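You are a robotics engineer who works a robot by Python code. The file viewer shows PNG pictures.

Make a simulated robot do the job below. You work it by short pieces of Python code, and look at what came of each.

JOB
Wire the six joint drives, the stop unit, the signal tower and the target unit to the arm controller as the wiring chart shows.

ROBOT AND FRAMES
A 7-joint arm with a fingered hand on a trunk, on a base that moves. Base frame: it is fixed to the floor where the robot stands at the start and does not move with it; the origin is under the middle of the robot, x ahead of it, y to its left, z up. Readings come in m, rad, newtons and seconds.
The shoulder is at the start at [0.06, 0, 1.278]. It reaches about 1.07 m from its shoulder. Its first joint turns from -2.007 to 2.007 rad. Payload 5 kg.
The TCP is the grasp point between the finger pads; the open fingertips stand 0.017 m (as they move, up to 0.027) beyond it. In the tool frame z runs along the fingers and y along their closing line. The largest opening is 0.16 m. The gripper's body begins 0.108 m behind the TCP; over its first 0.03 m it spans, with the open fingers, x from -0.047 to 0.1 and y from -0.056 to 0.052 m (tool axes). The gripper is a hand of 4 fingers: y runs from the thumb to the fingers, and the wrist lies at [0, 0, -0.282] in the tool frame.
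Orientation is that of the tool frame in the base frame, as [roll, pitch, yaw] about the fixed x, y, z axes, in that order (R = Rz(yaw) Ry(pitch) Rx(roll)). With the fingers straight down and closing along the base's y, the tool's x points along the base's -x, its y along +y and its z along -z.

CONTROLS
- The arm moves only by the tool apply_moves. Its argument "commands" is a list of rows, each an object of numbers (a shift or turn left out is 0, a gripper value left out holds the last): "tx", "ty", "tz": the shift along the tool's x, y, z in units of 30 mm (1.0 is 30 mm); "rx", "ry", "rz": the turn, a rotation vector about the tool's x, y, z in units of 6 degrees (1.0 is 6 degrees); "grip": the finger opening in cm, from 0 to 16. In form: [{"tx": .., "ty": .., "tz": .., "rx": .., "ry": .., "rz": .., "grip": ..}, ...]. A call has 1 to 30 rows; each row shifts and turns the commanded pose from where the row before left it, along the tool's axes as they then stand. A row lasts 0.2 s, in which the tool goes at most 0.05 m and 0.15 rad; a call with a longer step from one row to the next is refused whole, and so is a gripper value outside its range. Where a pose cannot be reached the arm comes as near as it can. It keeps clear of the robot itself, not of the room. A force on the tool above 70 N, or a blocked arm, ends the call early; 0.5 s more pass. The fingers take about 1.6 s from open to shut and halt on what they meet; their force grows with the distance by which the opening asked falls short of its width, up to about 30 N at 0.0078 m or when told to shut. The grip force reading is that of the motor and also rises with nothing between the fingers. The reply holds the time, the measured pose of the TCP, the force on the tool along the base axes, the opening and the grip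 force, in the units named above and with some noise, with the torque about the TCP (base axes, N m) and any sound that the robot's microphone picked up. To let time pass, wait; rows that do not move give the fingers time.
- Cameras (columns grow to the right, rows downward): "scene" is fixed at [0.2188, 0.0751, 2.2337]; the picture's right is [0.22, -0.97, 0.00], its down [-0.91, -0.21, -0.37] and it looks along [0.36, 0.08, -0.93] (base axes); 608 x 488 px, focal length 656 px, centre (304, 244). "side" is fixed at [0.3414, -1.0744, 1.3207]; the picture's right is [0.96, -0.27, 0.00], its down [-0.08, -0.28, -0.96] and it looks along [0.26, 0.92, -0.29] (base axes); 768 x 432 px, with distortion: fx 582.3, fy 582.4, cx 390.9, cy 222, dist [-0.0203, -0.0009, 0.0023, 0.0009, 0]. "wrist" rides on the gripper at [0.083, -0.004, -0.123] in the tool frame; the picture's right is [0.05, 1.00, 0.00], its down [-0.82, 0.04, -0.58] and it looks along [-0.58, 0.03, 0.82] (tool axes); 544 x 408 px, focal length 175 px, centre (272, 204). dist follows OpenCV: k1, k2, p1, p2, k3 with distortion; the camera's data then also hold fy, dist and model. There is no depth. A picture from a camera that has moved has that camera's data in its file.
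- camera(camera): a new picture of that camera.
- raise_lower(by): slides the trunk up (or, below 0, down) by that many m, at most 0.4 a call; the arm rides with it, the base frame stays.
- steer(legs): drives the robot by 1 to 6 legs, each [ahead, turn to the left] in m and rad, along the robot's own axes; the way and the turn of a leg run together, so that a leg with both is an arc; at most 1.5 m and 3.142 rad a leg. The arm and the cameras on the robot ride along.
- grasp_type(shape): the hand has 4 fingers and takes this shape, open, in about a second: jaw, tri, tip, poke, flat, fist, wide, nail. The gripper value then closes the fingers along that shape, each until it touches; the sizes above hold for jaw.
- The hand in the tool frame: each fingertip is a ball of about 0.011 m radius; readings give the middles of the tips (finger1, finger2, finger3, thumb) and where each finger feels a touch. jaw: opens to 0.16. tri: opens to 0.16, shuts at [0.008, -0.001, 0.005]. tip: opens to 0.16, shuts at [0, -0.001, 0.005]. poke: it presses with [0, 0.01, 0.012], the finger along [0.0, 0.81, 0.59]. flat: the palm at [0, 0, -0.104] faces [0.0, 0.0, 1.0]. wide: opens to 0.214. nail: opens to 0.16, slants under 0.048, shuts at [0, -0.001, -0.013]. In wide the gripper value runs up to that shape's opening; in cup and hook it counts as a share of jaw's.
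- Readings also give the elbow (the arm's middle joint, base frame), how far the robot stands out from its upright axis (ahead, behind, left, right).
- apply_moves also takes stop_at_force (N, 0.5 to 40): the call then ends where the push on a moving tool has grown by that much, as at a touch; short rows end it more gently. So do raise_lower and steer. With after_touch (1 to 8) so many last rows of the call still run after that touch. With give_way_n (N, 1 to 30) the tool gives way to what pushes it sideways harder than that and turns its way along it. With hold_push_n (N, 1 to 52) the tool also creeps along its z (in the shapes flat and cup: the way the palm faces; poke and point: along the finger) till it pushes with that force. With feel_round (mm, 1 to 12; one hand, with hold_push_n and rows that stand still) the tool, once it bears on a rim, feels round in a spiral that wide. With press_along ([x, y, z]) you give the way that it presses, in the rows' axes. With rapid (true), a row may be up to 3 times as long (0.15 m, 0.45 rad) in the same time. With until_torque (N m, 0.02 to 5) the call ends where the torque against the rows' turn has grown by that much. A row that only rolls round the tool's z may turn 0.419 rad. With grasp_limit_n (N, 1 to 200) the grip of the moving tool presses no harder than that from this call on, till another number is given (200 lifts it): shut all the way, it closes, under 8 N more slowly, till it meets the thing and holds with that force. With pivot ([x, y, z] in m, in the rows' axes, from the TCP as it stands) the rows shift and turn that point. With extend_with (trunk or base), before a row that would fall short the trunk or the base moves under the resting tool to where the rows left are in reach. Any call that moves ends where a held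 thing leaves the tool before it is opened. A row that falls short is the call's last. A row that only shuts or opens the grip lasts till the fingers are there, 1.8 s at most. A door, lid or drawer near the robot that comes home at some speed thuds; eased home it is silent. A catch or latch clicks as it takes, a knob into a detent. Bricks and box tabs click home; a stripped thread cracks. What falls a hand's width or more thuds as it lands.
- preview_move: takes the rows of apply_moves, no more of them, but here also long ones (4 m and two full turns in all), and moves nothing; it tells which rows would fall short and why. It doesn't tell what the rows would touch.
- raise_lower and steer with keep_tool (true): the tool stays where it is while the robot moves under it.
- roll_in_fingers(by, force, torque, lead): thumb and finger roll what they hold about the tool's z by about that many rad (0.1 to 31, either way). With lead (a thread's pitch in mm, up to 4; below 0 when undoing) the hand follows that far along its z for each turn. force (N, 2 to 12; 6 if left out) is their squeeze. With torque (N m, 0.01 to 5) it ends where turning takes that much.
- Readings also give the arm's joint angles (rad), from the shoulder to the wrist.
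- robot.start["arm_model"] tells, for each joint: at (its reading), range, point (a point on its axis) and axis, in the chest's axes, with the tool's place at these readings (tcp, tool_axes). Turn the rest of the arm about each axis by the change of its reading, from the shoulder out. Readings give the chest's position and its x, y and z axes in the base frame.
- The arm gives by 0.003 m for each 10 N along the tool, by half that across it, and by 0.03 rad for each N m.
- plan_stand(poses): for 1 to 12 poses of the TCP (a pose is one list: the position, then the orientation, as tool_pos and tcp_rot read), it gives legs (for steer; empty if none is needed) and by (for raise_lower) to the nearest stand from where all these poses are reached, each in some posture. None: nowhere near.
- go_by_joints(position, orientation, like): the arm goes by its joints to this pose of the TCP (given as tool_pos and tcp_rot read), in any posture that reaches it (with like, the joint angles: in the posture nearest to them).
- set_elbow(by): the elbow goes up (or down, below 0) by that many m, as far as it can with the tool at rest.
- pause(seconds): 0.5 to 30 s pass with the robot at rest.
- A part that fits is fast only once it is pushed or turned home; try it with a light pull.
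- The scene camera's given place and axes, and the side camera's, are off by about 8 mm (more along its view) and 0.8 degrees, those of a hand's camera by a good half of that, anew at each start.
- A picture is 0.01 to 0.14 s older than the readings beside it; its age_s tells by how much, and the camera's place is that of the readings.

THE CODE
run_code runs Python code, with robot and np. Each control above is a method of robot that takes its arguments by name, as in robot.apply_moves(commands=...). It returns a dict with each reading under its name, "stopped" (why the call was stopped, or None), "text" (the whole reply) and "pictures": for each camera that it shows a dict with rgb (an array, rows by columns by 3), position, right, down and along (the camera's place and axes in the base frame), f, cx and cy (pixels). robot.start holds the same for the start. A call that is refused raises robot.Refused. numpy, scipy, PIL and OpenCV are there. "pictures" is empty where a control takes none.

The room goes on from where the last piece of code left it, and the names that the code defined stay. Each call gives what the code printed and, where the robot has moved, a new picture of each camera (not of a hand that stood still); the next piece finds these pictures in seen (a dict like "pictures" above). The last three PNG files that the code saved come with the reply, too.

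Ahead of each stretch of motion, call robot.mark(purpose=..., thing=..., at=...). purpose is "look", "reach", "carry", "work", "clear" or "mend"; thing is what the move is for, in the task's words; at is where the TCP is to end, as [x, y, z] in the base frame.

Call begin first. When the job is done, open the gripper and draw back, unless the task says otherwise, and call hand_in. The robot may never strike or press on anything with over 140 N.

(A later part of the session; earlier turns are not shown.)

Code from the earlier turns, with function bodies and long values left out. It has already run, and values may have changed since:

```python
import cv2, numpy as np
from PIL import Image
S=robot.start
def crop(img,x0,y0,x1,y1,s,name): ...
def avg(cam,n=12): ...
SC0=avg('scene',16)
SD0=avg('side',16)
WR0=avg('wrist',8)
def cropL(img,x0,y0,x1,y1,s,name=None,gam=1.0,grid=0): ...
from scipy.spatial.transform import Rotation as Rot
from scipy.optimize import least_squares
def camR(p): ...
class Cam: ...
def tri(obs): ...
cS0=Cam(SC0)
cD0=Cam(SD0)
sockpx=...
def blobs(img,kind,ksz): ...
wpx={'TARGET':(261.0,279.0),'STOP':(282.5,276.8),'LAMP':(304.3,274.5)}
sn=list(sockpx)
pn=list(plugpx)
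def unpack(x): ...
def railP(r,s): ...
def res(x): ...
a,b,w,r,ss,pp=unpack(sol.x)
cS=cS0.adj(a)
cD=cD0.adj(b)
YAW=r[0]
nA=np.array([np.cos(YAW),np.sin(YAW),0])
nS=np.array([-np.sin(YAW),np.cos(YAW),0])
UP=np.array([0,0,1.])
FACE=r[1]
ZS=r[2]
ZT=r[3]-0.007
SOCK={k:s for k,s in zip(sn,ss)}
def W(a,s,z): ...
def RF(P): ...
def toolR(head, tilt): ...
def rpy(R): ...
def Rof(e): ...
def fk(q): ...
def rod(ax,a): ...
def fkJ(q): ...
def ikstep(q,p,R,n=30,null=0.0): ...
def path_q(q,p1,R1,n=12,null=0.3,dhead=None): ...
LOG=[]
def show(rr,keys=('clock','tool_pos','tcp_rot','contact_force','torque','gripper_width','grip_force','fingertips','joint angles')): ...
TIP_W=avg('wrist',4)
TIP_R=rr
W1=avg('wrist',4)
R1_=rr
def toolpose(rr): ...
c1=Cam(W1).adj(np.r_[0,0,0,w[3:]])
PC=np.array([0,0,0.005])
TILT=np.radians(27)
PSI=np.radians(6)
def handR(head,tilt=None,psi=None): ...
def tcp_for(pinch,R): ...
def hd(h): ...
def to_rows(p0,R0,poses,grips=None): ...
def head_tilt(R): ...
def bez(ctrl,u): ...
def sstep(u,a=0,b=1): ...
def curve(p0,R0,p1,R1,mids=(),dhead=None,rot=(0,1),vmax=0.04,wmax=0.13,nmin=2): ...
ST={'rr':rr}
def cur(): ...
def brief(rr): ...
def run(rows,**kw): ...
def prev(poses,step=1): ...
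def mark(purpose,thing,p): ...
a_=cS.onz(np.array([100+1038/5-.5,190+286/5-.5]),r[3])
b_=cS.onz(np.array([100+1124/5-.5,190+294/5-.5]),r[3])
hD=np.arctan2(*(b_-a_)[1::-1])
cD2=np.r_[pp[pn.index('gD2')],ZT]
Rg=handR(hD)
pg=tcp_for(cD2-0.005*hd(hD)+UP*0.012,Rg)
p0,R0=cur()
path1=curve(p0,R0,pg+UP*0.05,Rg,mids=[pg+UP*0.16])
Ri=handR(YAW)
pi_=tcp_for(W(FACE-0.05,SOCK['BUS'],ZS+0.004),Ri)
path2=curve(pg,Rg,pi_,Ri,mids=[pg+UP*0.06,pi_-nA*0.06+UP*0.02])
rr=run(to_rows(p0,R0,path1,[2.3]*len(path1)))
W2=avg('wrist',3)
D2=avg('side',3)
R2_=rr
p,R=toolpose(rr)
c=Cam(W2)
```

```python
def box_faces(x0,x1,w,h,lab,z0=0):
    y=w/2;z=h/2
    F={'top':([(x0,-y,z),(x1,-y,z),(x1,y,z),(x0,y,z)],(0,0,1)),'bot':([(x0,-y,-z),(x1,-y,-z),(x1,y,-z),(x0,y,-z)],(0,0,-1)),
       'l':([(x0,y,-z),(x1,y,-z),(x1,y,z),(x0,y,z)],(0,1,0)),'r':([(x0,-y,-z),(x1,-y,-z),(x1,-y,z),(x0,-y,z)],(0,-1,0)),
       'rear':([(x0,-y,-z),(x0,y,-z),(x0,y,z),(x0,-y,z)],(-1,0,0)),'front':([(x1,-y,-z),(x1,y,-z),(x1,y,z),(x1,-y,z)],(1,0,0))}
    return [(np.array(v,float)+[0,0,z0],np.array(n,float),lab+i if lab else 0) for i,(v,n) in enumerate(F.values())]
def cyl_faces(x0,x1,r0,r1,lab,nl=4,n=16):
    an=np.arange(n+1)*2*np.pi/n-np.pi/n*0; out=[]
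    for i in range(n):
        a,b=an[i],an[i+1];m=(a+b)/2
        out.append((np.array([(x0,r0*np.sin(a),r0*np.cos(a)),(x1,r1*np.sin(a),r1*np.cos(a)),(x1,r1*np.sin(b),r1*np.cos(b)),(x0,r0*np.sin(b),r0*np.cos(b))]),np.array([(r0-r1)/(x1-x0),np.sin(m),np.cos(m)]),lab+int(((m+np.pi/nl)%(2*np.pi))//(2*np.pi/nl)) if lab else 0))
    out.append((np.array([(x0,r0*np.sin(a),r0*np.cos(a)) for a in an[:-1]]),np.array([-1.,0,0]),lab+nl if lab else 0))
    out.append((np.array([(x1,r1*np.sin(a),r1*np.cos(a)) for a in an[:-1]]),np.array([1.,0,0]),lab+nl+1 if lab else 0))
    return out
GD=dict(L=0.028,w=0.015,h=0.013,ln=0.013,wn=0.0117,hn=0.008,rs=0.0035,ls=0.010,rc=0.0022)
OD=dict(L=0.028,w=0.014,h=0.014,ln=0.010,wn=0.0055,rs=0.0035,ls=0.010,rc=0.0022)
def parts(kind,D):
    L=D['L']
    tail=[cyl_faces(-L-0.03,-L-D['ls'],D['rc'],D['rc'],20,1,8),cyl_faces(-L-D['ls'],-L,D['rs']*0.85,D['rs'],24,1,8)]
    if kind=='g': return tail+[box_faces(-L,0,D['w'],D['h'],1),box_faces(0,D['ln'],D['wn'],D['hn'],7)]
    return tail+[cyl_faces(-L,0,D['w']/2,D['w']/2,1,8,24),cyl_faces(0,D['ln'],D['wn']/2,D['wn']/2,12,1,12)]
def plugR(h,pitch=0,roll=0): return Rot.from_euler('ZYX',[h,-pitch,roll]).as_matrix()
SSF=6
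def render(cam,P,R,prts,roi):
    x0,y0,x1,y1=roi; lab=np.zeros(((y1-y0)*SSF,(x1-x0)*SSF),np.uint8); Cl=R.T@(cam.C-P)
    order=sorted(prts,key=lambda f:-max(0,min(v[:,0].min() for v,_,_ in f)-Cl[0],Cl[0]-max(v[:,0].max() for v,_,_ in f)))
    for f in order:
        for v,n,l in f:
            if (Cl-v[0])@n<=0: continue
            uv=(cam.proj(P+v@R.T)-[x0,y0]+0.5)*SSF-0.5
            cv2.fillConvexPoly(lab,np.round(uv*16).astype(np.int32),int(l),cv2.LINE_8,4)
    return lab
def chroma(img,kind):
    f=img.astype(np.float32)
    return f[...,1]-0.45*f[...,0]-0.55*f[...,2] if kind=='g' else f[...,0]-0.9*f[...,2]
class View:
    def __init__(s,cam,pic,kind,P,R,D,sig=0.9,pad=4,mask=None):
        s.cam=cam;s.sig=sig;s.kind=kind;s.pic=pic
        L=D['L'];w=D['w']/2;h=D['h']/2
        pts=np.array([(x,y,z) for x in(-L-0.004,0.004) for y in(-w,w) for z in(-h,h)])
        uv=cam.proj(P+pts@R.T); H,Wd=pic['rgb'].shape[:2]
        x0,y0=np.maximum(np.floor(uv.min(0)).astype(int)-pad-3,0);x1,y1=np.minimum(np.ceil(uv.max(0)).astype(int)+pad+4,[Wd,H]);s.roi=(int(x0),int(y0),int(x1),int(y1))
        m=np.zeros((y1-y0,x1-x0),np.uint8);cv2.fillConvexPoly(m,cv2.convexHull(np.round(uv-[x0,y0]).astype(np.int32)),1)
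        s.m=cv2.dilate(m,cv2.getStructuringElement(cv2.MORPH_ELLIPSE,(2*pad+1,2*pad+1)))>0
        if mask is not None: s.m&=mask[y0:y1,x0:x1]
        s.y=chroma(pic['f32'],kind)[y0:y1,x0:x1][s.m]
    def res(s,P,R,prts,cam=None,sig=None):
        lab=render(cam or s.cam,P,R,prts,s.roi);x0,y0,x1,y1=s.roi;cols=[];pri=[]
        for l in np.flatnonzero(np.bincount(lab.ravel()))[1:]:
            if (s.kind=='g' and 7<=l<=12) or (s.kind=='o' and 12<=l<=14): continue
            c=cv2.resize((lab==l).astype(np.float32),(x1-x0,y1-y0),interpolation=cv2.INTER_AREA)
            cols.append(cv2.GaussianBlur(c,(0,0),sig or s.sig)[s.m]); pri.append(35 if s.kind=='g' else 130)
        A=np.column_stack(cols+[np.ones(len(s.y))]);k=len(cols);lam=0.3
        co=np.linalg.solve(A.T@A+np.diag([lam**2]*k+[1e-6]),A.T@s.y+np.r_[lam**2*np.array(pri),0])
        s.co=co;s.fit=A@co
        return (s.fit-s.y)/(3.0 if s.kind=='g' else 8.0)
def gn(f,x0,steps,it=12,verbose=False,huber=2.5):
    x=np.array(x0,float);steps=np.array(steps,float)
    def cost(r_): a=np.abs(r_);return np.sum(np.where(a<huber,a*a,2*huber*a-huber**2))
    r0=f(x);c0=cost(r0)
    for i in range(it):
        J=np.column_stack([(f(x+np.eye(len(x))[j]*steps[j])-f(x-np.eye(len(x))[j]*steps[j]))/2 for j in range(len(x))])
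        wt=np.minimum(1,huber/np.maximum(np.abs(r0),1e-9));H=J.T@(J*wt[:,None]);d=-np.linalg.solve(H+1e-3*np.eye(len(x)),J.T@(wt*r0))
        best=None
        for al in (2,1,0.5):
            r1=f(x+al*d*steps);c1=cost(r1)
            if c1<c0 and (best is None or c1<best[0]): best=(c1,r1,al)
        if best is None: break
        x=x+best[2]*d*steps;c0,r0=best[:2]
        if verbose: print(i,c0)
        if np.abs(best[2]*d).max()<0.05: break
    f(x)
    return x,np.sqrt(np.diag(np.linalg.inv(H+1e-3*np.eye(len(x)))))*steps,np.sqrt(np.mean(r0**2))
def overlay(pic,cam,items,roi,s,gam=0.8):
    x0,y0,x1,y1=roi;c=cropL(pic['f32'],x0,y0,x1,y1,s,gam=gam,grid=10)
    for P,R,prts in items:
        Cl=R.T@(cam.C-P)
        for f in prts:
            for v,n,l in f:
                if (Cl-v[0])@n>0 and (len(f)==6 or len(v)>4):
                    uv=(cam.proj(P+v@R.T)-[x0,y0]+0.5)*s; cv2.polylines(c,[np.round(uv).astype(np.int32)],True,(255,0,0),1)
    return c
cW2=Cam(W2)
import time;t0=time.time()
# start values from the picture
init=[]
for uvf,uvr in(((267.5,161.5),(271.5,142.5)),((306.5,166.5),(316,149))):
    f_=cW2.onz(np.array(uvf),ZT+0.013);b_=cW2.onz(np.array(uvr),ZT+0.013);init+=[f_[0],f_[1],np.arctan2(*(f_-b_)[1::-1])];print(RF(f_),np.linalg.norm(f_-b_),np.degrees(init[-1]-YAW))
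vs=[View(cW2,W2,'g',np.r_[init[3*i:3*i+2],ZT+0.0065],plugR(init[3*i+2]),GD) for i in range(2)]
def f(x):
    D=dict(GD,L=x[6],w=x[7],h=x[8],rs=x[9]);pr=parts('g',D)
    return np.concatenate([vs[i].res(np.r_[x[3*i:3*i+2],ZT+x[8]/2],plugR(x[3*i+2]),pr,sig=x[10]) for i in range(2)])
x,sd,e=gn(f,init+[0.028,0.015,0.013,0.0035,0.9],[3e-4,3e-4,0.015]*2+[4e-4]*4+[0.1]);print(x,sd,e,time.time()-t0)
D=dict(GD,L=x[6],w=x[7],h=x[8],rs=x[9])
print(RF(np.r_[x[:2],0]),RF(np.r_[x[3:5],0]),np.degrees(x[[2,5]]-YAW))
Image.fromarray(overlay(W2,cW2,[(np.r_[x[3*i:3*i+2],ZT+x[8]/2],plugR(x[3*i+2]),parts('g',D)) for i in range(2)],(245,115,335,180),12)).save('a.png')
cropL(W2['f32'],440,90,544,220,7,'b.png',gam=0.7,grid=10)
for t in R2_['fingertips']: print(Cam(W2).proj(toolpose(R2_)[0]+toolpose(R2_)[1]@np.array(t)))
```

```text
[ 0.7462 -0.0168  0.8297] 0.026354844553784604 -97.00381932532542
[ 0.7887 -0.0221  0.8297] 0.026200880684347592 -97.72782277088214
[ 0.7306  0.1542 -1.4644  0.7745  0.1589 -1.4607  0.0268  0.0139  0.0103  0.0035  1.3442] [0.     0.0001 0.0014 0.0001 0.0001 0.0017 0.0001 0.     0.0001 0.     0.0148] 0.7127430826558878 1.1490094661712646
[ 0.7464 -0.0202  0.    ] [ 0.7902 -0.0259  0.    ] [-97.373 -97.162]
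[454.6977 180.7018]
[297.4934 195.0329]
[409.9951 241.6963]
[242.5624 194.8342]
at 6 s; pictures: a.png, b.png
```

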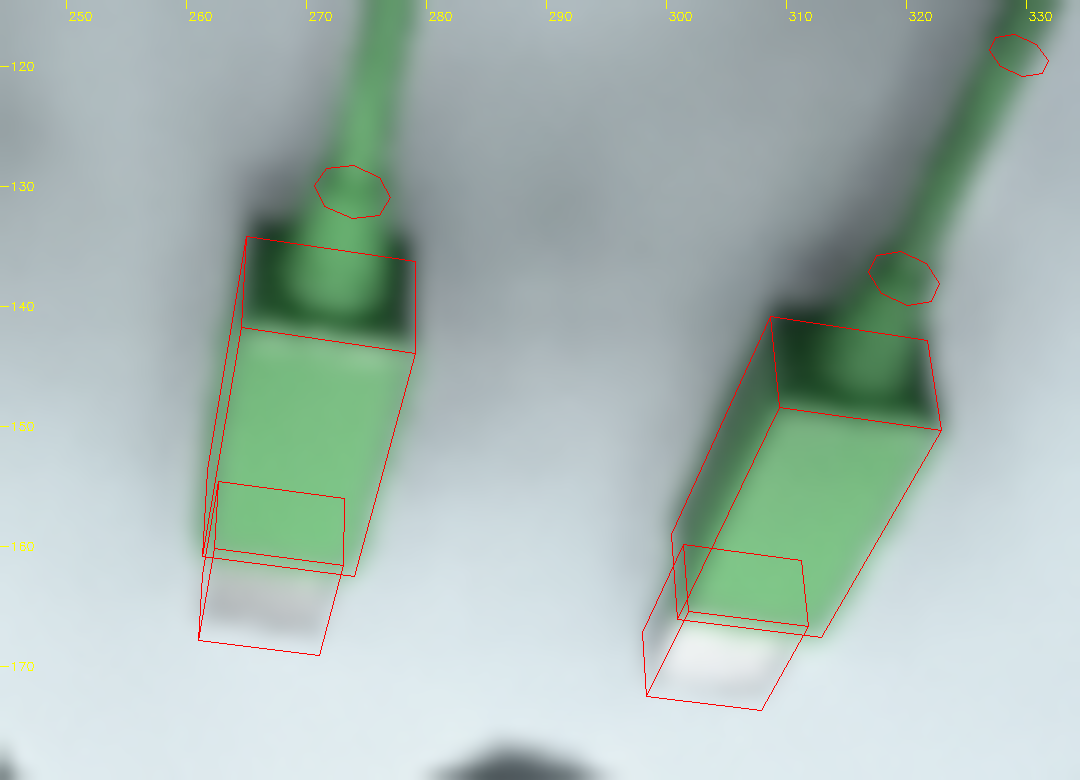

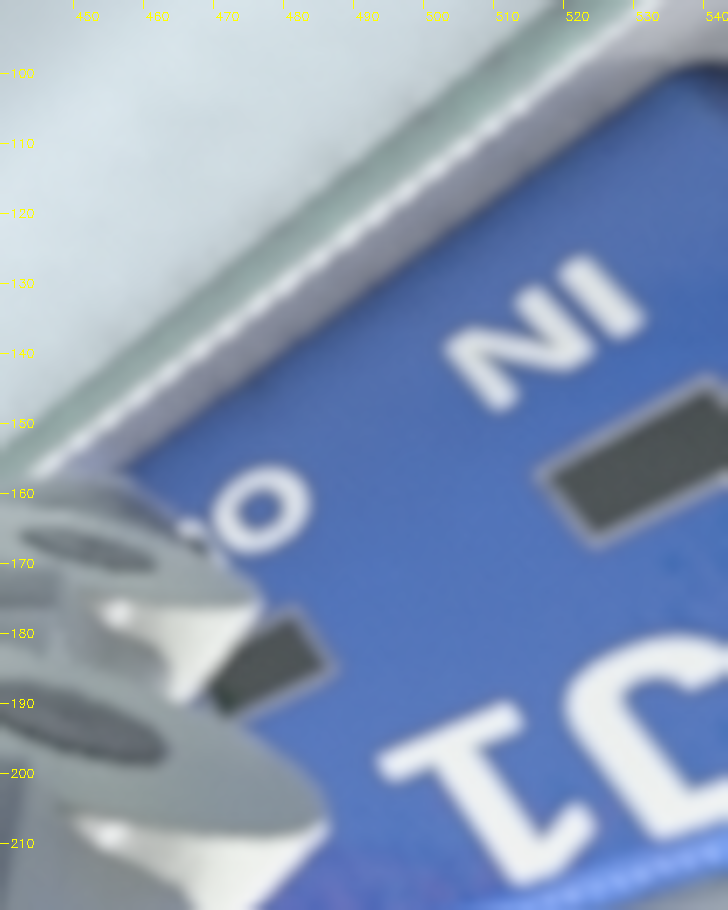

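```python
HEAD0={'gA1':18,'gA2':18,'gB1':-95,'gB2':-95,'gC1':88,'gC2':88,'gD1':-97,'gD2':-97,'gE1':120,'gE2':120,'gF1':52,'gF2':55,'oA1':122,'oA2':155,'oB1':-25,'oB2':-25,'oC1':-83,'oC2':-80}
GD.update(L=0.027,w=0.014,h=0.0115,ln=0.012,wn=0.0117,hn=0.007)
def fit_flat(cam,pic,kind,c0,h0,D,sig,zt=None,mask=None,rounds=2):
    """plug lying on the table; c0 = body centre xy"""
    zt=ZT if zt is None else zt; pr=parts(kind,D); x=np.r_[c0[:2],h0]
    def pose(x): return np.r_[x[:2],zt+D['h']/2]+hd(x[2])*D['L']/2,plugR(x[2])
    for k in range(rounds):
        v=View(cam,pic,kind,*pose(x),D,sig=sig,pad=4 if k else 6,mask=mask)
        st=max(3e-4,0.35*np.linalg.norm(pose(x)[0]-cam.C)/cam.intr[0])
        x,sd,e=gn(lambda x:v.res(*pose(x),pr),x,[st,st,st/0.015])
    return x,sd,e
PL={}
for k,p in zip(pn,pp):
    D=GD if k[0]=='g' else OD
    x,sd,e=fit_flat(cS,SC0,k[0],p,YAW+np.radians(HEAD0[k]),D,0.8); PL[k]=x
    print(k,RF(np.r_[x[:2],0])[:2],round(np.degrees(x[2]-YAW),1),sd,round(e,2))
def fit_dims(keys,kind,D0,views):
    vs=[];n=len(keys)
    for k in keys:
        x=PL[k];P=np.r_[x[:2],ZT+D0['h']/2]+hd(x[2])*D0['L']/2
        for j,(cam,pic) in enumerate(views): vs.append((k,j,View(cam,pic,kind,P,plugR(x[2]),D0,pad=4)))
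    def f(x):
        D=dict(D0,L=x[0],w=x[1],h=x[2] if kind=='g' else x[1]);pr=parts(kind,D);out=[]
        for i,(k,j,v) in enumerate(vs):
            h=PL[k][2];P=np.r_[PL[k][:2],ZT+D['h']/2]+hd(h)*D['L']/2+v.cam.R[0]*x[3+len(views)+2*i]+v.cam.R[1]*x[4+len(views)+2*i]
            out.append(v.res(P,plugR(h),pr,sig=x[3+j]))
        return np.concatenate(out)
    x,sd,e=gn(f,np.r_[D0['L'],D0['w'],D0['h'],[0.9]*len(views),np.zeros(2*len(vs))],[8e-4]*3+[0.1]*len(views)+[7e-4]*2*len(vs),it=8)
    print(kind,x[:3+len(views)],sd[:3],e); return x
xg=fit_dims(['gA1','gA2','gB1','gB2','gC1','gC2'],'g',GD,[(cS,SC0),(cD,SD0)])
xo=fit_dims(['oA2','oB1','oB2'],'o',OD,[(cS,SC0),(cD,SD0)])
a=cropL(W2['f32'],210,165,320,215,12,gam=0.7,grid=10); Image.fromarray(a).save('a.png')
cropL(D2['f32'],385,225,465,280,14,'b.png',gam=0.7,grid=10)
```

```text
gA1 [ 0.8499 -0.4794] 10.6 [0.0001 0.0001 0.0051] 0.55
gA2 [ 0.8412 -0.4356] 10.9 [0.0001 0.0001 0.0052] 0.52
gB1 [ 0.845  -0.3001] -100.9 [0.0001 0.0001 0.0048] 0.6
gB2 [ 0.8018 -0.2926] -99.7 [0.0001 0.0001 0.0047] 0.6
gC1 [ 0.7011 -0.2653] 88.3 [0.0001 0.0001 0.005 ] 0.54
gC2 [ 0.6566 -0.2633] 85.0 [0.0001 0.0001 0.0046] 0.57
gD1 [ 0.7949 -0.0155] -97.6 [0.0001 0.0001 0.0045] 0.65
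gD2 [ 0.7512 -0.0095] -97.7 [0.0001 0.0001 0.0045] 0.61
gE1 [0.6146 0.0932] 119.0 [0.0001 0.0001 0.0048] 0.62
gE2 [0.5759 0.072 ] 118.8 [0.0001 0.0001 0.0046] 0.62
gF1 [0.7286 0.3785] 53.4 [0.0001 0.0001 0.0041] 0.53
gF2 [0.6938 0.4025] 62.2 [0.0001 0.0001 0.0042] 0.56
oA1 [ 0.6345 -0.3473] 118.6 [0.0001 0.0001 0.0044] 0.58
oA2 [ 0.5928 -0.3803] 145.9 [0.0001 0.0001 0.0047] 0.47
oB1 [ 0.7343 -0.1507] -28.6 [0.0001 0.0001 0.0043] 0.58
oB2 [ 0.7119 -0.1887] -30.6 [0.0001 0.0001 0.0042] 0.57
oC1 [0.6182 0.1666] -83.6 [0.0001 0.0001 0.0048] 0.59
oC2 [0.574  0.1676] -77.7 [0.0001 0.0001 0.0048] 0.57
g [0.0265 0.0141 0.0109 1.0288 1.1477] [0.0001 0.0001 0.0001] 0.45753738359602414
o [0.0269 0.0136 0.014  1.0428 1.0091] [0.0001 0.0002 0.0253] 2.8101358305873254
at 6 s; pictures: a.png, b.png
```

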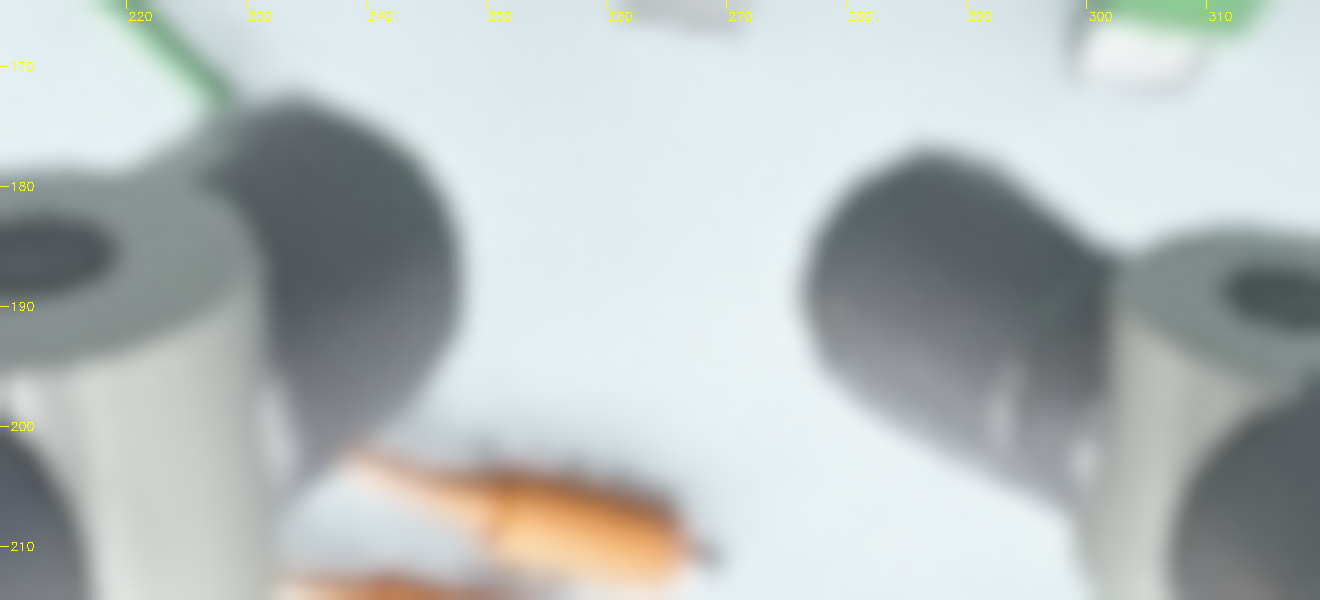

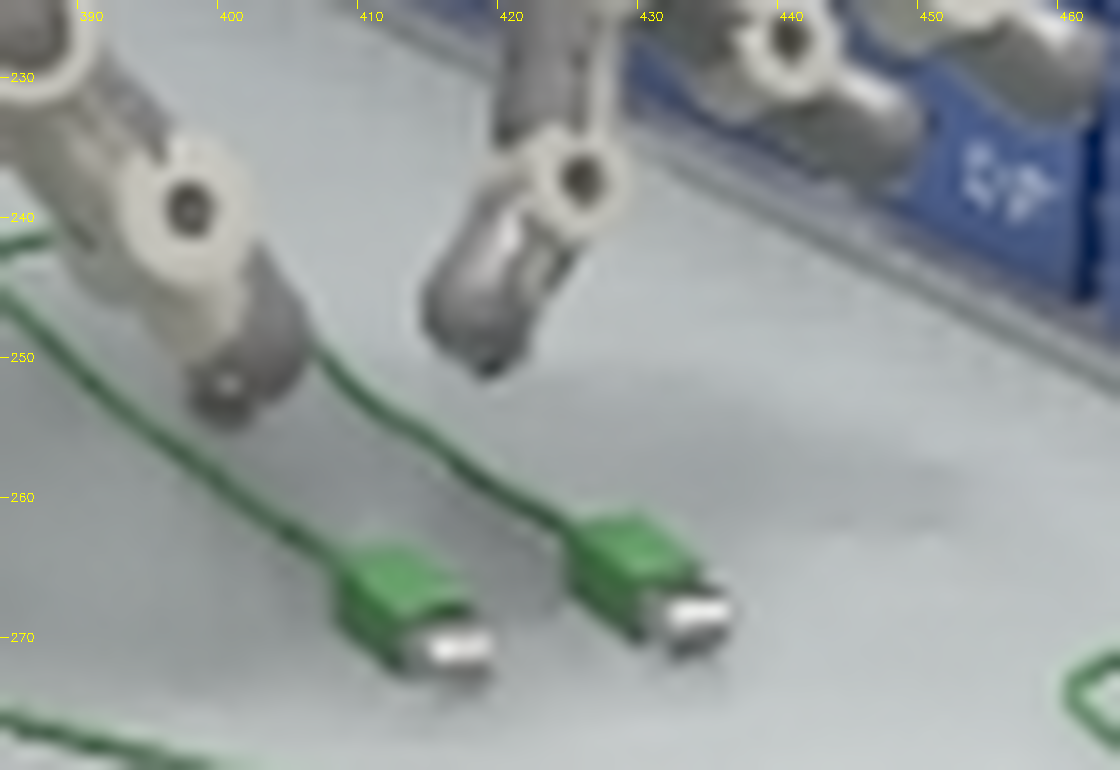

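```python
from scipy.ndimage import map_coordinates
GD.update(L=0.027,w=0.0141,h=0.0112); OD.update(L=0.027,w=0.0136,h=0.0136)
def gray(pic): return pic['f32'].mean(2)
def edge_on(g,p,n,half=3.0,sign=0):
    t=np.arange(-half,half+.01,0.1); v=map_coordinates(g,[p[1]+t*n[1],p[0]+t*n[0]],order=3,prefilter=True) ; d=np.gradient(v,t)
    d=d*sign if sign else np.abs(d); i=np.argmax(d); m=(d>0.5*d[i])&(np.abs(t-t[i])<1.5)
    return np.array(p)+np.array(n)*np.sum(t[m]*(d[m]-0.5*d[i]))/np.sum(d[m]-0.5*d[i]),d[i]
def circ(pic,c,rad,angs):
    g=gray(pic);pts=np.array([edge_on(g,np.array(c)+rad*np.array([np.cos(a),np.sin(a)]),(np.cos(a),np.sin(a)),sign=1)[0] for a in np.radians(angs)]);return pts
ef=circ(W2,(287.6,188.8),11.4,range(125,236,10)); et=circ(W2,(234,187.3),14.2,range(-60,41,10))
for e_ in(ef,et):
    s_=least_squares(lambda x:np.linalg.norm(e_-x[:2],axis=1)-x[2],[*e_.mean(0),12]);print(s_.x,np.std(s_.fun))
CAMN=np.array([0.082,-0.0052,-0.1222]); RCN=Cam(WR0).R@toolpose(S)[1]
WINTR=Cam(WR0).intr
def tool_est(pic,rd):
    p,R=toolpose(rd);c=Cam(pic);Rc=(RCN.T@c.R).T
    return p,c.C-Rc@CAMN,Rc
def wcam(p,R,he): return Cam(R=Rot.from_rotvec(he[3:]).as_matrix()@RCN@R.T,C=p+R@(CAMN+he[:3]),intr=WINTR)
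he0=np.array([0.004,0.007,-0.003,0,0,0])
WV={'W0':(WR0,S),'W1':(W1,R1_),'W2':(W2,R2_)}
OBS=[] # view, point, uv, sigma
def plugobs(vn,cam,pic,keys,sig,s_=0.25):
    for k in keys:
        D=GD if k[0]=='g' else OD
        x,sd,e=fit_flat(cam,pic,k[0],PL[k],PL[k][2],D,sig); uv=cam.proj(np.r_[x[:2],ZT+D['h']/2])
        print(vn,k,(x-PL[k]).round(4),round(e,2)); OBS.append((vn,k,uv,s_))
for k in pn:
    D=GD if k[0]=='g' else OD; PL[k]=fit_flat(cS,SC0,k[0],PL[k],PL[k][2],D,1.0,rounds=1)[0]; OBS.append(('S',k,cS.proj(np.r_[PL[k][:2],ZT+D['h']/2]),0.15))
plugobs('D',cD,SD0,['gA1','gA2','gB1','gB2','gC1','gC2','gD1','gD2','gF1','gF2','oA2','oB1','oB2','oC1','oC2'],1.1)
def wc0(vn): p,p2,R=tool_est(*WV[vn]); return wcam((p+p2)/2,R,he0)
plugobs('W0',Cam(WR0),WR0,['gA1','gA2','gB1','gB2','gC1','gC2','oA2'],1.3)
plugobs('W1',wc0('W1'),W1,['gA1','gA2','gB1','gB2','gC1','gC2','gD1','gD2','gE1','gE2','oA2','oB1','oB2','oC1','oC2'],1.3)
plugobs('W2',wc0('W2'),W2,['gD1','gD2','oB1','oB2'],1.3)
```

```text
[287.7937 188.9036  11.391 ] 0.08615275600291131
[233.9423 187.6475  14.2637] 0.07740363110772461
D gA1 [0.0016 0.0003 0.0037] 0.56
D gA2 [ 0.0015  0.     -0.0014] 0.51
D gB1 [ 0.0013 -0.0007  0.0621] 0.41
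D gB2 [ 0.001  -0.0004  0.0293] 0.31
D gC1 [ 0.0017  0.0014 -0.032 ] 0.36
D gC2 [ 0.0016  0.0019 -0.016 ] 0.37
D gD1 [0.0006 0.0007 0.0521] 0.53
D gD2 [0.001  0.0003 0.0605] 0.64
D gF1 [ 0.0004 -0.0028 -0.0088] 0.91
D gF2 [ 0.0011 -0.001  -0.0308] 1.14
D oA2 [ 0.0024 -0.0002 -0.0175] 0.61
D oB1 [ 0.0005 -0.0024 -0.0057] 4.92
D oB2 [0.0008 0.0008 0.0765] 4.79
D oC1 [0.0005 0.002  0.0517] 0.83
D oC2 [ 0.0037 -0.0005  0.1213] 1.54
W0 gA1 [ 0.0012 -0.0024  0.054 ] 0.5
W0 gA2 [ 0.0017 -0.0026  0.0355] 0.32
W0 gB1 [-0.0002 -0.0033 -0.0921] 4.37
W0 gB2 [ 0.0019 -0.0043 -0.0455] 1.61
W0 gC1 [ 0.0005 -0.0045  0.0039] 1.2
W0 gC2 [ 0.0009 -0.0036  0.0134] 0.43
W0 oA2 [ 0.0016 -0.003   0.0012] 0.16
W1 gA1 [-0.0015 -0.0013  0.0225] 0.49
W1 gA2 [-0.0011 -0.0011  0.0107] 0.41
W1 gB1 [-0.0014 -0.0004  0.0025] 0.45
W1 gB2 [-0.0021 -0.0006 -0.0133] 0.37
W1 gC1 [-0.0026 -0.0004  0.    ] 0.4
W1 gC2 [-0.0031 -0.0004  0.0053] 0.38
W1 gD1 [-0.0027  0.0006 -0.0232] 0.31
W1 gD2 [-0.0029  0.0008 -0.012 ] 0.31
W1 gE1 [-0.0047  0.0017  0.0133] 0.63
W1 gE2 [-0.0049  0.0019  0.0141] 0.65
W1 oA2 [-0.0028 -0.0007 -0.0069] 0.37
W1 oB1 [-0.002   0.0004  0.0169] 0.21
W1 oB2 [-0.0023  0.0002  0.0144] 0.28
W1 oC1 [-0.0031 -0.0003  0.0063] 0.59
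W1 oC2 [-0.0028 -0.0005  0.0016] 0.74
W2 gD1 [ 0.0015  0.0094 -0.0001] 0.84
W2 gD2 [0.0016 0.0091 0.0007] 0.68
W2 oB1 [0.001  0.011  0.0007] 2.45
W2 oB2 [0.001  0.0124 0.0601] 3.21
at 6 s; pictures: none, as the robot has not moved
```

```python
OBS=[o for o in OBS if not((o[0]=='W0' and o[1] in('gB1','gB2')) or (o[0] in('D','W2') and o[1] in('oB1','oB2','oC2')))]
for k,(a_,b_) in sockpx.items():
    s_=0.5 if k in('BUS','X1','X2','X3') else 0.2
    OBS+=[('S',k,np.array(a_),s_),('D',k,np.array(b_),s_)]
for k,u in wpx.items(): OBS.append(('W0',k,np.array(u),0.3))
for k,(X,Y) in {'TARGET':(163,449),'STOP':(283,454),'LAMP':(402,459)}.items(): OBS.append(('W1',k,np.array([150+X/4-.5,100+Y/4-.5]),0.4))
# socket corners (outer edge of the dark field) in W2: name, side(+1 left), up(+1)
def c7(X,Y): return np.array([440+X/7-.5,90+Y/7-.5])
COR=[('W2','J1I',-1,-1,c7(541,476)),('W2','J1I',-1,1,c7(596,543)),('W2','J1I',1,-1,c7(708,381)),('W2','J1O',1,-1,c7(293,612)),('W2','J1O',1,1,c7(333,667))]
TIPS=[('W2',1,np.array([287.8,188.9])),('W2',3,np.array([233.9,187.6]))]
DT=[('W2',1,np.array([385+478/14-.5,225+305/14-.5])),('W2',3,np.array([385+237/14-.5,225+335/14-.5]))]
def ba(verbose=True):
    global cS,cD,HE,YAW,nA,nS,FACE,ZS,ZT,SOCK,SOCKWH,VC
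    vn=list(WV); TE={v:tool_est(*WV[v]) for v in vn}
    def unp(x):
        i=0;o={}
        for k,n in(('a',6),('b',6),('he',6),('r',4),('ss',len(sn)),('pp',2*len(pn)),('wh',2),('v',6*len(vn))): o[k]=x[i:i+n];i+=n
        return o
    def build(o):
        cams={'S':cS0.adj(o['a']),'D':cD0.adj(o['b'])};tp={}
        for j,v in enumerate(vn):
            p,p2,R=TE[v];d=o['v'][6*j:6*j+6];tp[v]=((p+p2)/2+d[:3],Rot.from_rotvec(d[3:]).as_matrix()@R);cams[v]=wcam(*tp[v],o['he'])
        pts={k:railP(o['r'],s) for k,s in zip(sn,o['ss'])}
        for j,k in enumerate(pn): pts[k]=np.r_[o['pp'][2*j:2*j+2],o['r'][3]+(GD if k[0]=='g' else OD)['h']/2]
        return cams,tp,pts
    def res(x,tags=None):
        o=unp(x);cams,tp,pts=build(o);out=[];t=np.array([-np.sin(o['r'][0]),np.cos(o['r'][0]),0])
        def add(tag,v):
            out.append(v)
            if tags is not None: tags.append((tag,v))
        for v,k,uv,s_ in OBS: add((v,k),(cams[v].proj(pts[k])-uv)/s_)
        for v,k,sy,sz,uv in COR: add((v,k,sy,sz),(cams[v].proj(pts[k]+t*sy*o['wh'][0]/2+UP*sz*o['wh'][1]/2)-uv)/0.5)
        for v,i,uv in TIPS: add((v,'tip',i),(cams[v].proj(tp[v][0]+tp[v][1]@np.array(WV[v][1]['fingertips'][i]))-uv)/0.5)
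        for v,i,uv in DT: add((v,'Dtip',i),(cams['D'].proj(tp[v][0]+tp[v][1]@np.array(WV[v][1]['fingertips'][i]))-uv)/0.6)
        S_=dict(zip(sn,o['ss']));Js=['J5','J6','J4','J2','J3','J1']
        g=np.array([S_[j+'I']-S_[j+'O'] for j in Js]);out.append((g-g.mean())/1e-4)
        g=np.diff([S_[j+'I'] for j in Js]);out.append((g-g.mean())/3e-4)
        out+=[o['a'][:3]/0.007,o['a'][3:]/0.012,o['b'][:3]/0.007,o['b'][3:]/0.012,o['he'][:3]/0.005,o['he'][3:]/0.007,o['v']/np.tile([7e-4]*3+[1e-3]*3,len(vn))]
        return np.concatenate(out)
    x0=np.r_[np.zeros(12),he0,YAW,FACE,ZS,ZT,[SOCK[k] for k in sn],np.concatenate([PL[k][:2] for k in pn]),0.012,0.006,np.zeros(6*len(vn))]
    sol=least_squares(res,x0,loss='soft_l1',f_scale=2,x_scale=0.001);o=unp(sol.x);sd=unp(np.sqrt(np.diag(np.linalg.inv(sol.jac.T@sol.jac))))
    cams,tp,pts=build(o);cS,cD=cams['S'],cams['D'];HE=o['he'];YAW,FACE,ZS,ZT=o['r'];nA=hd(YAW);nS=hd(YAW+np.pi/2);SOCK=dict(zip(sn,o['ss']));SOCKWH=o['wh'];VC=cams
    for j,k in enumerate(pn): PL[k][:2]=o['pp'][2*j:2*j+2]
    if verbose:
        print('rms',np.sqrt(np.mean(sol.fun**2)))
        for k in('a','b','he','r','wh'): print(k,o[k],'+-',sd[k])
        for j,v in enumerate(vn): print(v,o['v'][6*j:6*j+6],'reading-cam',TE[v][0]-TE[v][1])
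        print({k:round(float(v),4) for k,v in SOCK.items()})
        tags=[];res(sol.x,tags);print([(t,v.round(1).tolist()) for t,v in tags if np.abs(v).max()>2.2 or 'tip' in t or 'Dtip' in t])
ba()
print(RF(np.r_[PL['gD2'][:2],ZT]),np.degrees(PL['gD2'][2]-YAW))
```

```text
rms 0.590643235908714
a [-0.0011  0.0022 -0.0072  0.0114 -0.0043 -0.0047] +- [0.0045 0.0039 0.004  0.0033 0.0025 0.0022]
b [-0.003   0.0022  0.0068 -0.003   0.0004  0.0055] +- [0.0031 0.0027 0.0022 0.0011 0.0023 0.0015]
he [-0.0051  0.0081 -0.0043 -0.0008 -0.0016 -0.0009] +- [0.0007 0.0005 0.0009 0.0019 0.002  0.0021]
r [0.2362 0.947  0.8665 0.8221] +- [0.0025 0.0009 0.0009 0.0009]
wh [0.0134 0.0093] +- [0.0003 0.0004]
W0 [ 0.     -0.0004  0.     -0.0003  0.0001 -0.0002] reading-cam [ 0.0001 -0.0006 -0.0002]
W1 [ 0.0001  0.0003  0.0001  0.0005 -0.      0.0003] reading-cam [0.0007 0.0021 0.0006]
W2 [-0.      0.     -0.0002  0.0001 -0.     -0.0002] reading-cam [-0.0006  0.0009 -0.0008]
{'J5I': 0.4742, 'J5O': 0.4359, 'J6I': 0.386, 'J6O': 0.3477, 'J4I': 0.2981, 'J4O': 0.2598, 'J2I': 0.2101, 'J2O': 0.1718, 'J3I': 0.1222, 'J3O': 0.0839, 'J1I': 0.0342, 'J1O': -0.004, 'BUS': -0.0715, 'X1': -0.1276, 'X2': -0.1716, 'X3': -0.2156, 'LAMP': -0.3058, 'STOP': -0.3904, 'TARGET': -0.4756}
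[(('W1', 'gE1'), [-2.4, 0.7]), (('W1', 'gE2'), [-2.9, 0.7]), (('W2', 'tip', 1), [1.1, -0.8]), (('W2', 'tip', 3), [-0.8, 1.1]), (('W2', 'Dtip', 1), [0.3, 0.8]), (('W2', 'Dtip', 3), [-0.1, 0.2])]
[ 0.7563 -0.0087  0.8221] -97.77368429635894
at 6 s; pictures: none, as the robot has not moved
```

```python
def look(n=3):
    pic=avg('wrist',n);p,p2,R=tool_est(pic,ST['rr']);ST['p']=(p+p2)/2;ST['R']=R;ST['pic']=pic;ST['cam']=wcam(ST['p'],R,HE);ST['for']=ST['rr'];return pic,ST['cam']
def cur():
    if ST.get('for') is not ST['rr']: look(1)
    return ST['p'].copy(),ST['R'].copy()
def line(p0,R0,p1,R1=None,step=0.001):
    R1=R0 if R1 is None else R1;n=max(1,int(np.ceil(np.linalg.norm(p1-p0)/step-1e-6)));rv=Rot.from_matrix(R0.T@R1).as_rotvec()
    return [(p0+(p1-p0)*(i+1)/n,R0@Rot.from_rotvec(rv*(i+1)/n).as_matrix()) for i in range(n)]
PSI=np.radians(7); BACK=0.006
pic,cam=look()
x,sd,e=fit_flat(cam,pic,'g',PL['gD2'],PL['gD2'][2],GD,1.3); print(RF(np.r_[x[:2],ZT]),np.degrees(x[2]-YAW),e)
Rg=handR(x[2]); pg=tcp_for(np.r_[x[:2],ZT+0.012]-BACK*hd(x[2]),Rg)
p0,R0=cur()
mark('reach','green lead for BUS to J1 IN',pg)
rr=run(to_rows(p0,R0,curve(p0,R0,pg+UP*0.005,Rg,vmax=0.015)))
pic,cam=look(); print('want',RF(pg+Rg@PC+UP*0.005),'is',RF(ST['p']+ST['R']@PC))
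WV['W3']=(pic,rr)
x2,sd,e=fit_flat(cam,pic,'g',x,x[2],GD,1.3); print(RF(np.r_[x2[:2],ZT]),np.degrees(x2[2]-YAW),e)
Pp=np.r_[x2[:2],ZT+GD['h']/2]+hd(x2[2])*GD['L']/2
Image.fromarray(overlay(pic,cam,[(Pp,plugR(x2[2]),parts('g',GD))],(205,150,335,240),9)).save('a.png')
D3=avg('side',2); cropL(D3['f32'],380,235,460,290,12,'b.png',gam=0.7,grid=10)
```

```text
[ 0.7563 -0.0091  0.8221] -97.67390052925664 0.6669580718702008
t 7.6 pinch(a,s,z) [ 0.7582 -0.002   0.8385] head -90.4 tilt 27.1 roll 0.0 F(a,s,z) [ 0.3  0.4 -1. ] T [-0.06  0.   -0.01] w 0.0239 gf 0.1 q [-0.988, 1.227, -0.78, 1.897, 0.506, 0.634, -0.239] stopped: None
    fingertips: [[0.0299, 0.1246, -0.0141], [0.0003, 0.0222, 0.0061], [-0.0299, 0.1236, -0.0139], [-0.0001, -0.0249, 0.0032]]
    joints allow a turn about the tool's z of: [3.142, -4.014]
want [ 0.7571 -0.0031  0.8391] is [ 0.7583 -0.0021  0.8387]
[ 0.7571 -0.0094  0.8221] -97.84052114841224 0.8084983601601914
at 8 s; pictures: scene, wrist, side, a.png, b.png
```

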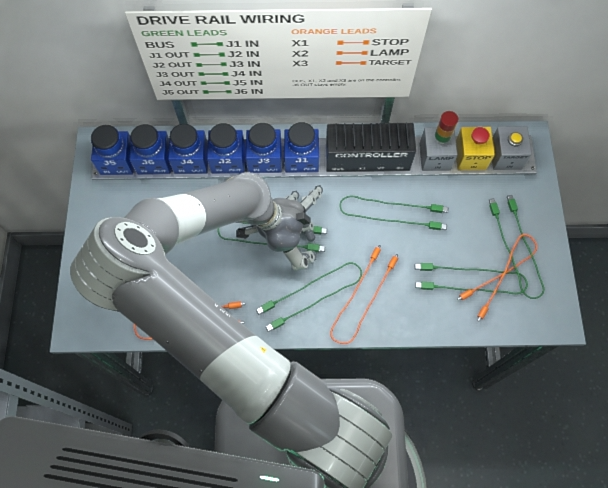

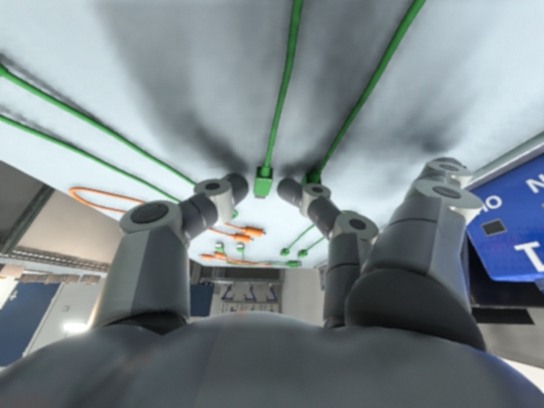

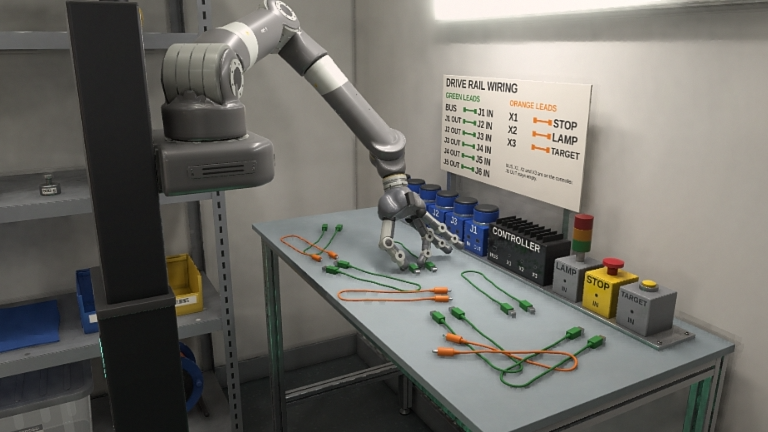

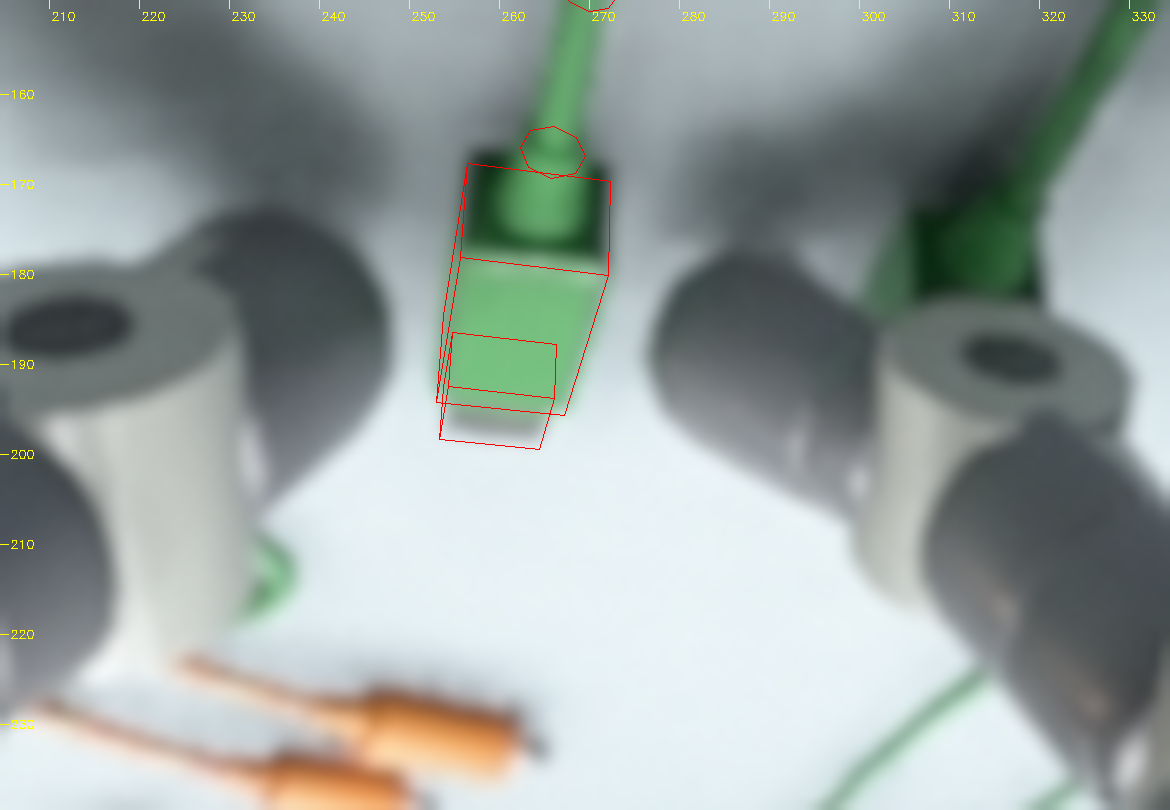

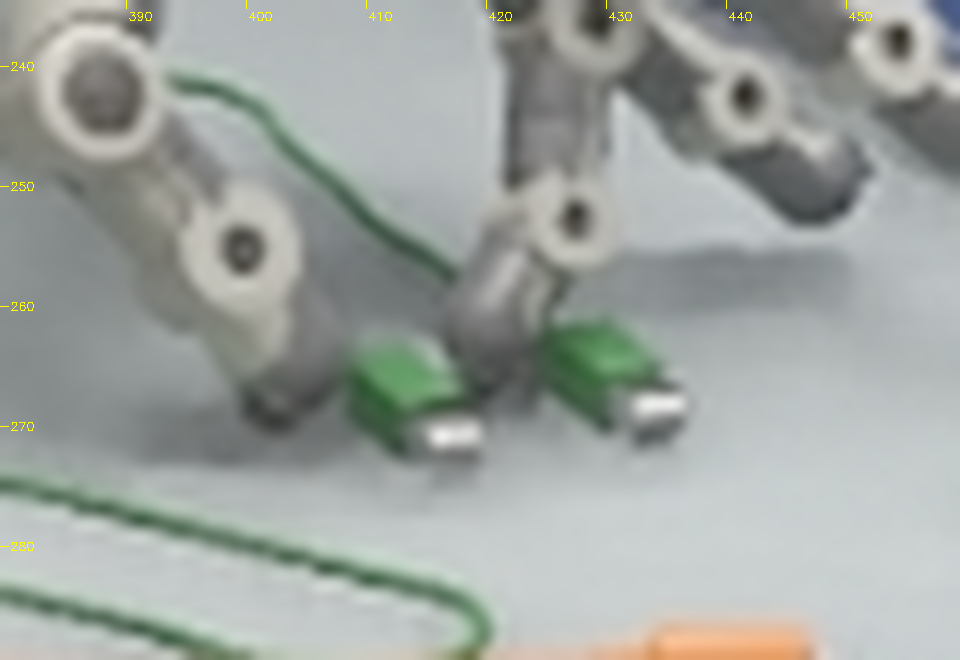

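```python
p0,R0=cur()
tg=p0+0.001*hd(x2[2])
poses=[(tg-UP*0.002,R0)]+line(tg-UP*0.002,R0,tg-UP*0.009,step=0.001)
rr=run(to_rows(p0,R0,poses),stop_at_force=3)
pic,cam=look(); print('is',RF(ST['p']+ST['R']@PC))
x3,sd,e=fit_flat(cam,pic,'g',x2,x2[2],GD,1.3); print(RF(np.r_[x3[:2],ZT]),np.degrees(x3[2]-YAW),e)
Pp=np.r_[x3[:2],ZT+GD['h']/2]+hd(x3[2])*GD['L']/2
Image.fromarray(overlay(pic,cam,[(Pp,plugR(x3[2]),parts('g',GD))],(215,160,315,220),10)).save('a.png')
```

```text
t 8.9 pinch(a,s,z) [ 0.7577 -0.0038  0.8362] head -90.5 tilt 27.0 roll -0.0 F(a,s,z) [ 0.5 -0.   0.7] T [ 0.01  0.03 -0.04] w 0.0239 gf 0.0 q [-0.983, 1.229, -0.775, 1.895, 0.51, 0.627, -0.241] stopped: stopped in row 4: the force on the tool changed by as much as was asked; the commanded pose now lies on the row's line, as far along as the tool got
    fingertips: [[0.0299, 0.1246, -0.0141], [0.0003, 0.0222, 0.0061], [-0.0299, 0.1236, -0.0139], [-0.0001, -0.0249, 0.0032]]
    touch: [-, -, -, [0.0077, -0.0279, 0.0188]]
    joints allow a turn about the tool's z of: [3.142, -4.014]
    stopped in row 4: the force on the tool changed by as much as was asked; the commanded pose now lies on the row's line, as far along as the tool got
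is [ 0.7575 -0.0036  0.8364]
[ 0.7562 -0.0099  0.8221] -97.86771129405535 0.7782672621915051
at 9 s; pictures: scene, wrist, side, a.png
```

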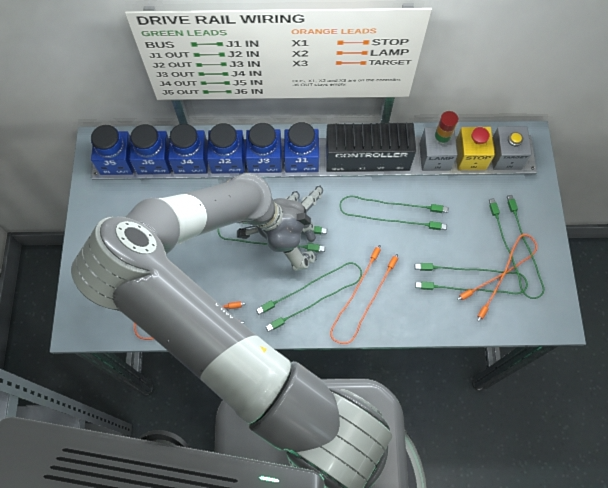

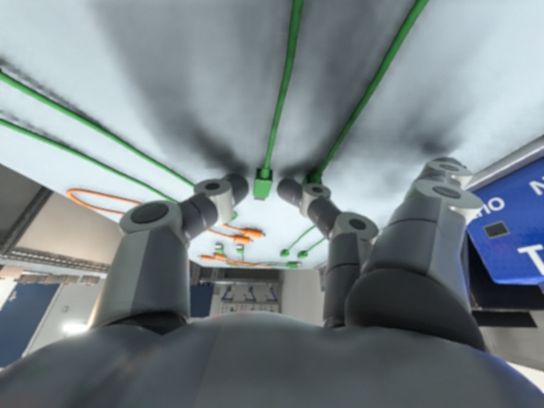

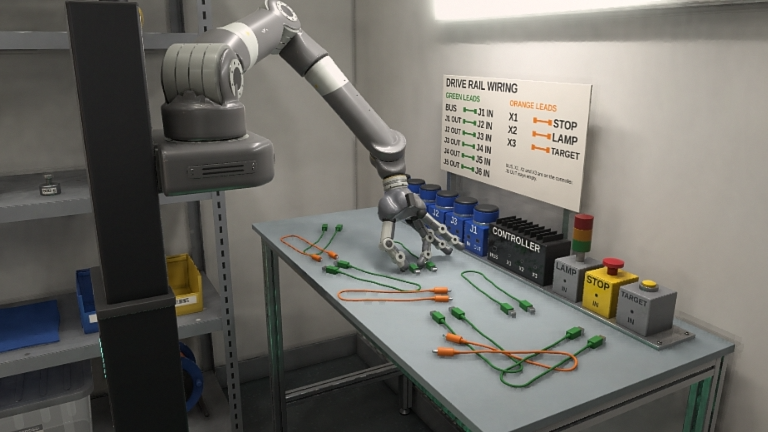

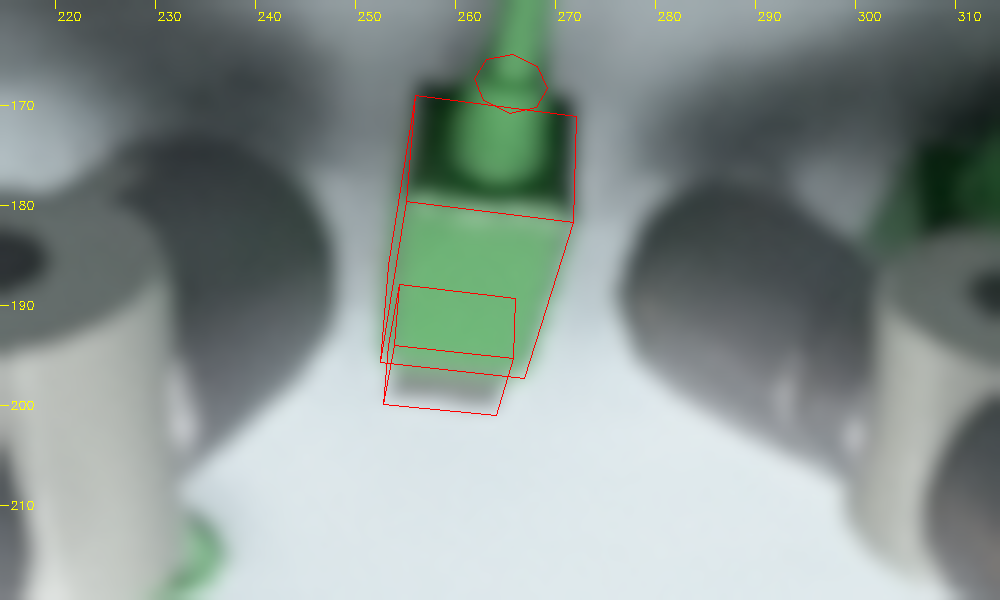

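```python
WV['W4']=(pic,rr)
rr=run([dict(grip=0.0),dict(),dict()],grasp_limit_n=8)
pic,cam=look(); print('is',RF(ST['p']+ST['R']@PC))
x4,sd,e=fit_flat(cam,pic,'g',x3,x3[2],GD,1.3); print(RF(np.r_[x4[:2],ZT]),np.degrees(x4[2]-YAW),e)
Pp=np.r_[x4[:2],ZT+GD['h']/2]+hd(x4[2])*GD['L']/2
Image.fromarray(overlay(pic,cam,[(Pp,plugR(x4[2]),parts('g',GD))],(215,160,315,220),10)).save('a.png')
D3=avg('side',2); cropL(D3['f32'],385,240,450,285,12,'b.png',gam=0.7,grid=10)
```

```text
t 10.4 pinch(a,s,z) [ 0.7579 -0.0038  0.8362] head -90.3 tilt 27.0 roll 0.2 F(a,s,z) [0.6 0.9 1.2] T [ 0.03 -0.07 -0.02] w 0.0115 gf 5.5 q [-0.983, 1.229, -0.775, 1.897, 0.513, 0.623, -0.239] stopped: None
    mean force: [-0.24, -0.02, 0.93]
    fingertips: [[0.0294, 0.1108, -0.0027], [-0.0004, 0.0164, 0.006], [-0.0293, 0.1096, -0.0023], [0.0001, -0.0178, 0.0035]]
    touch: [[0.035, 0.1106, 0.0058], [0.0018, 0.0081, 0.0077], -, [0.0011, -0.0088, 0.0088]]
    joints allow a turn about the tool's z of: [3.142, -4.014]
is [ 0.7578 -0.0036  0.8364]
[ 0.7572 -0.01    0.8221] -95.94467627874687 1.3674327899859826
at 10 s; pictures: scene, wrist, side, a.png, b.png
```

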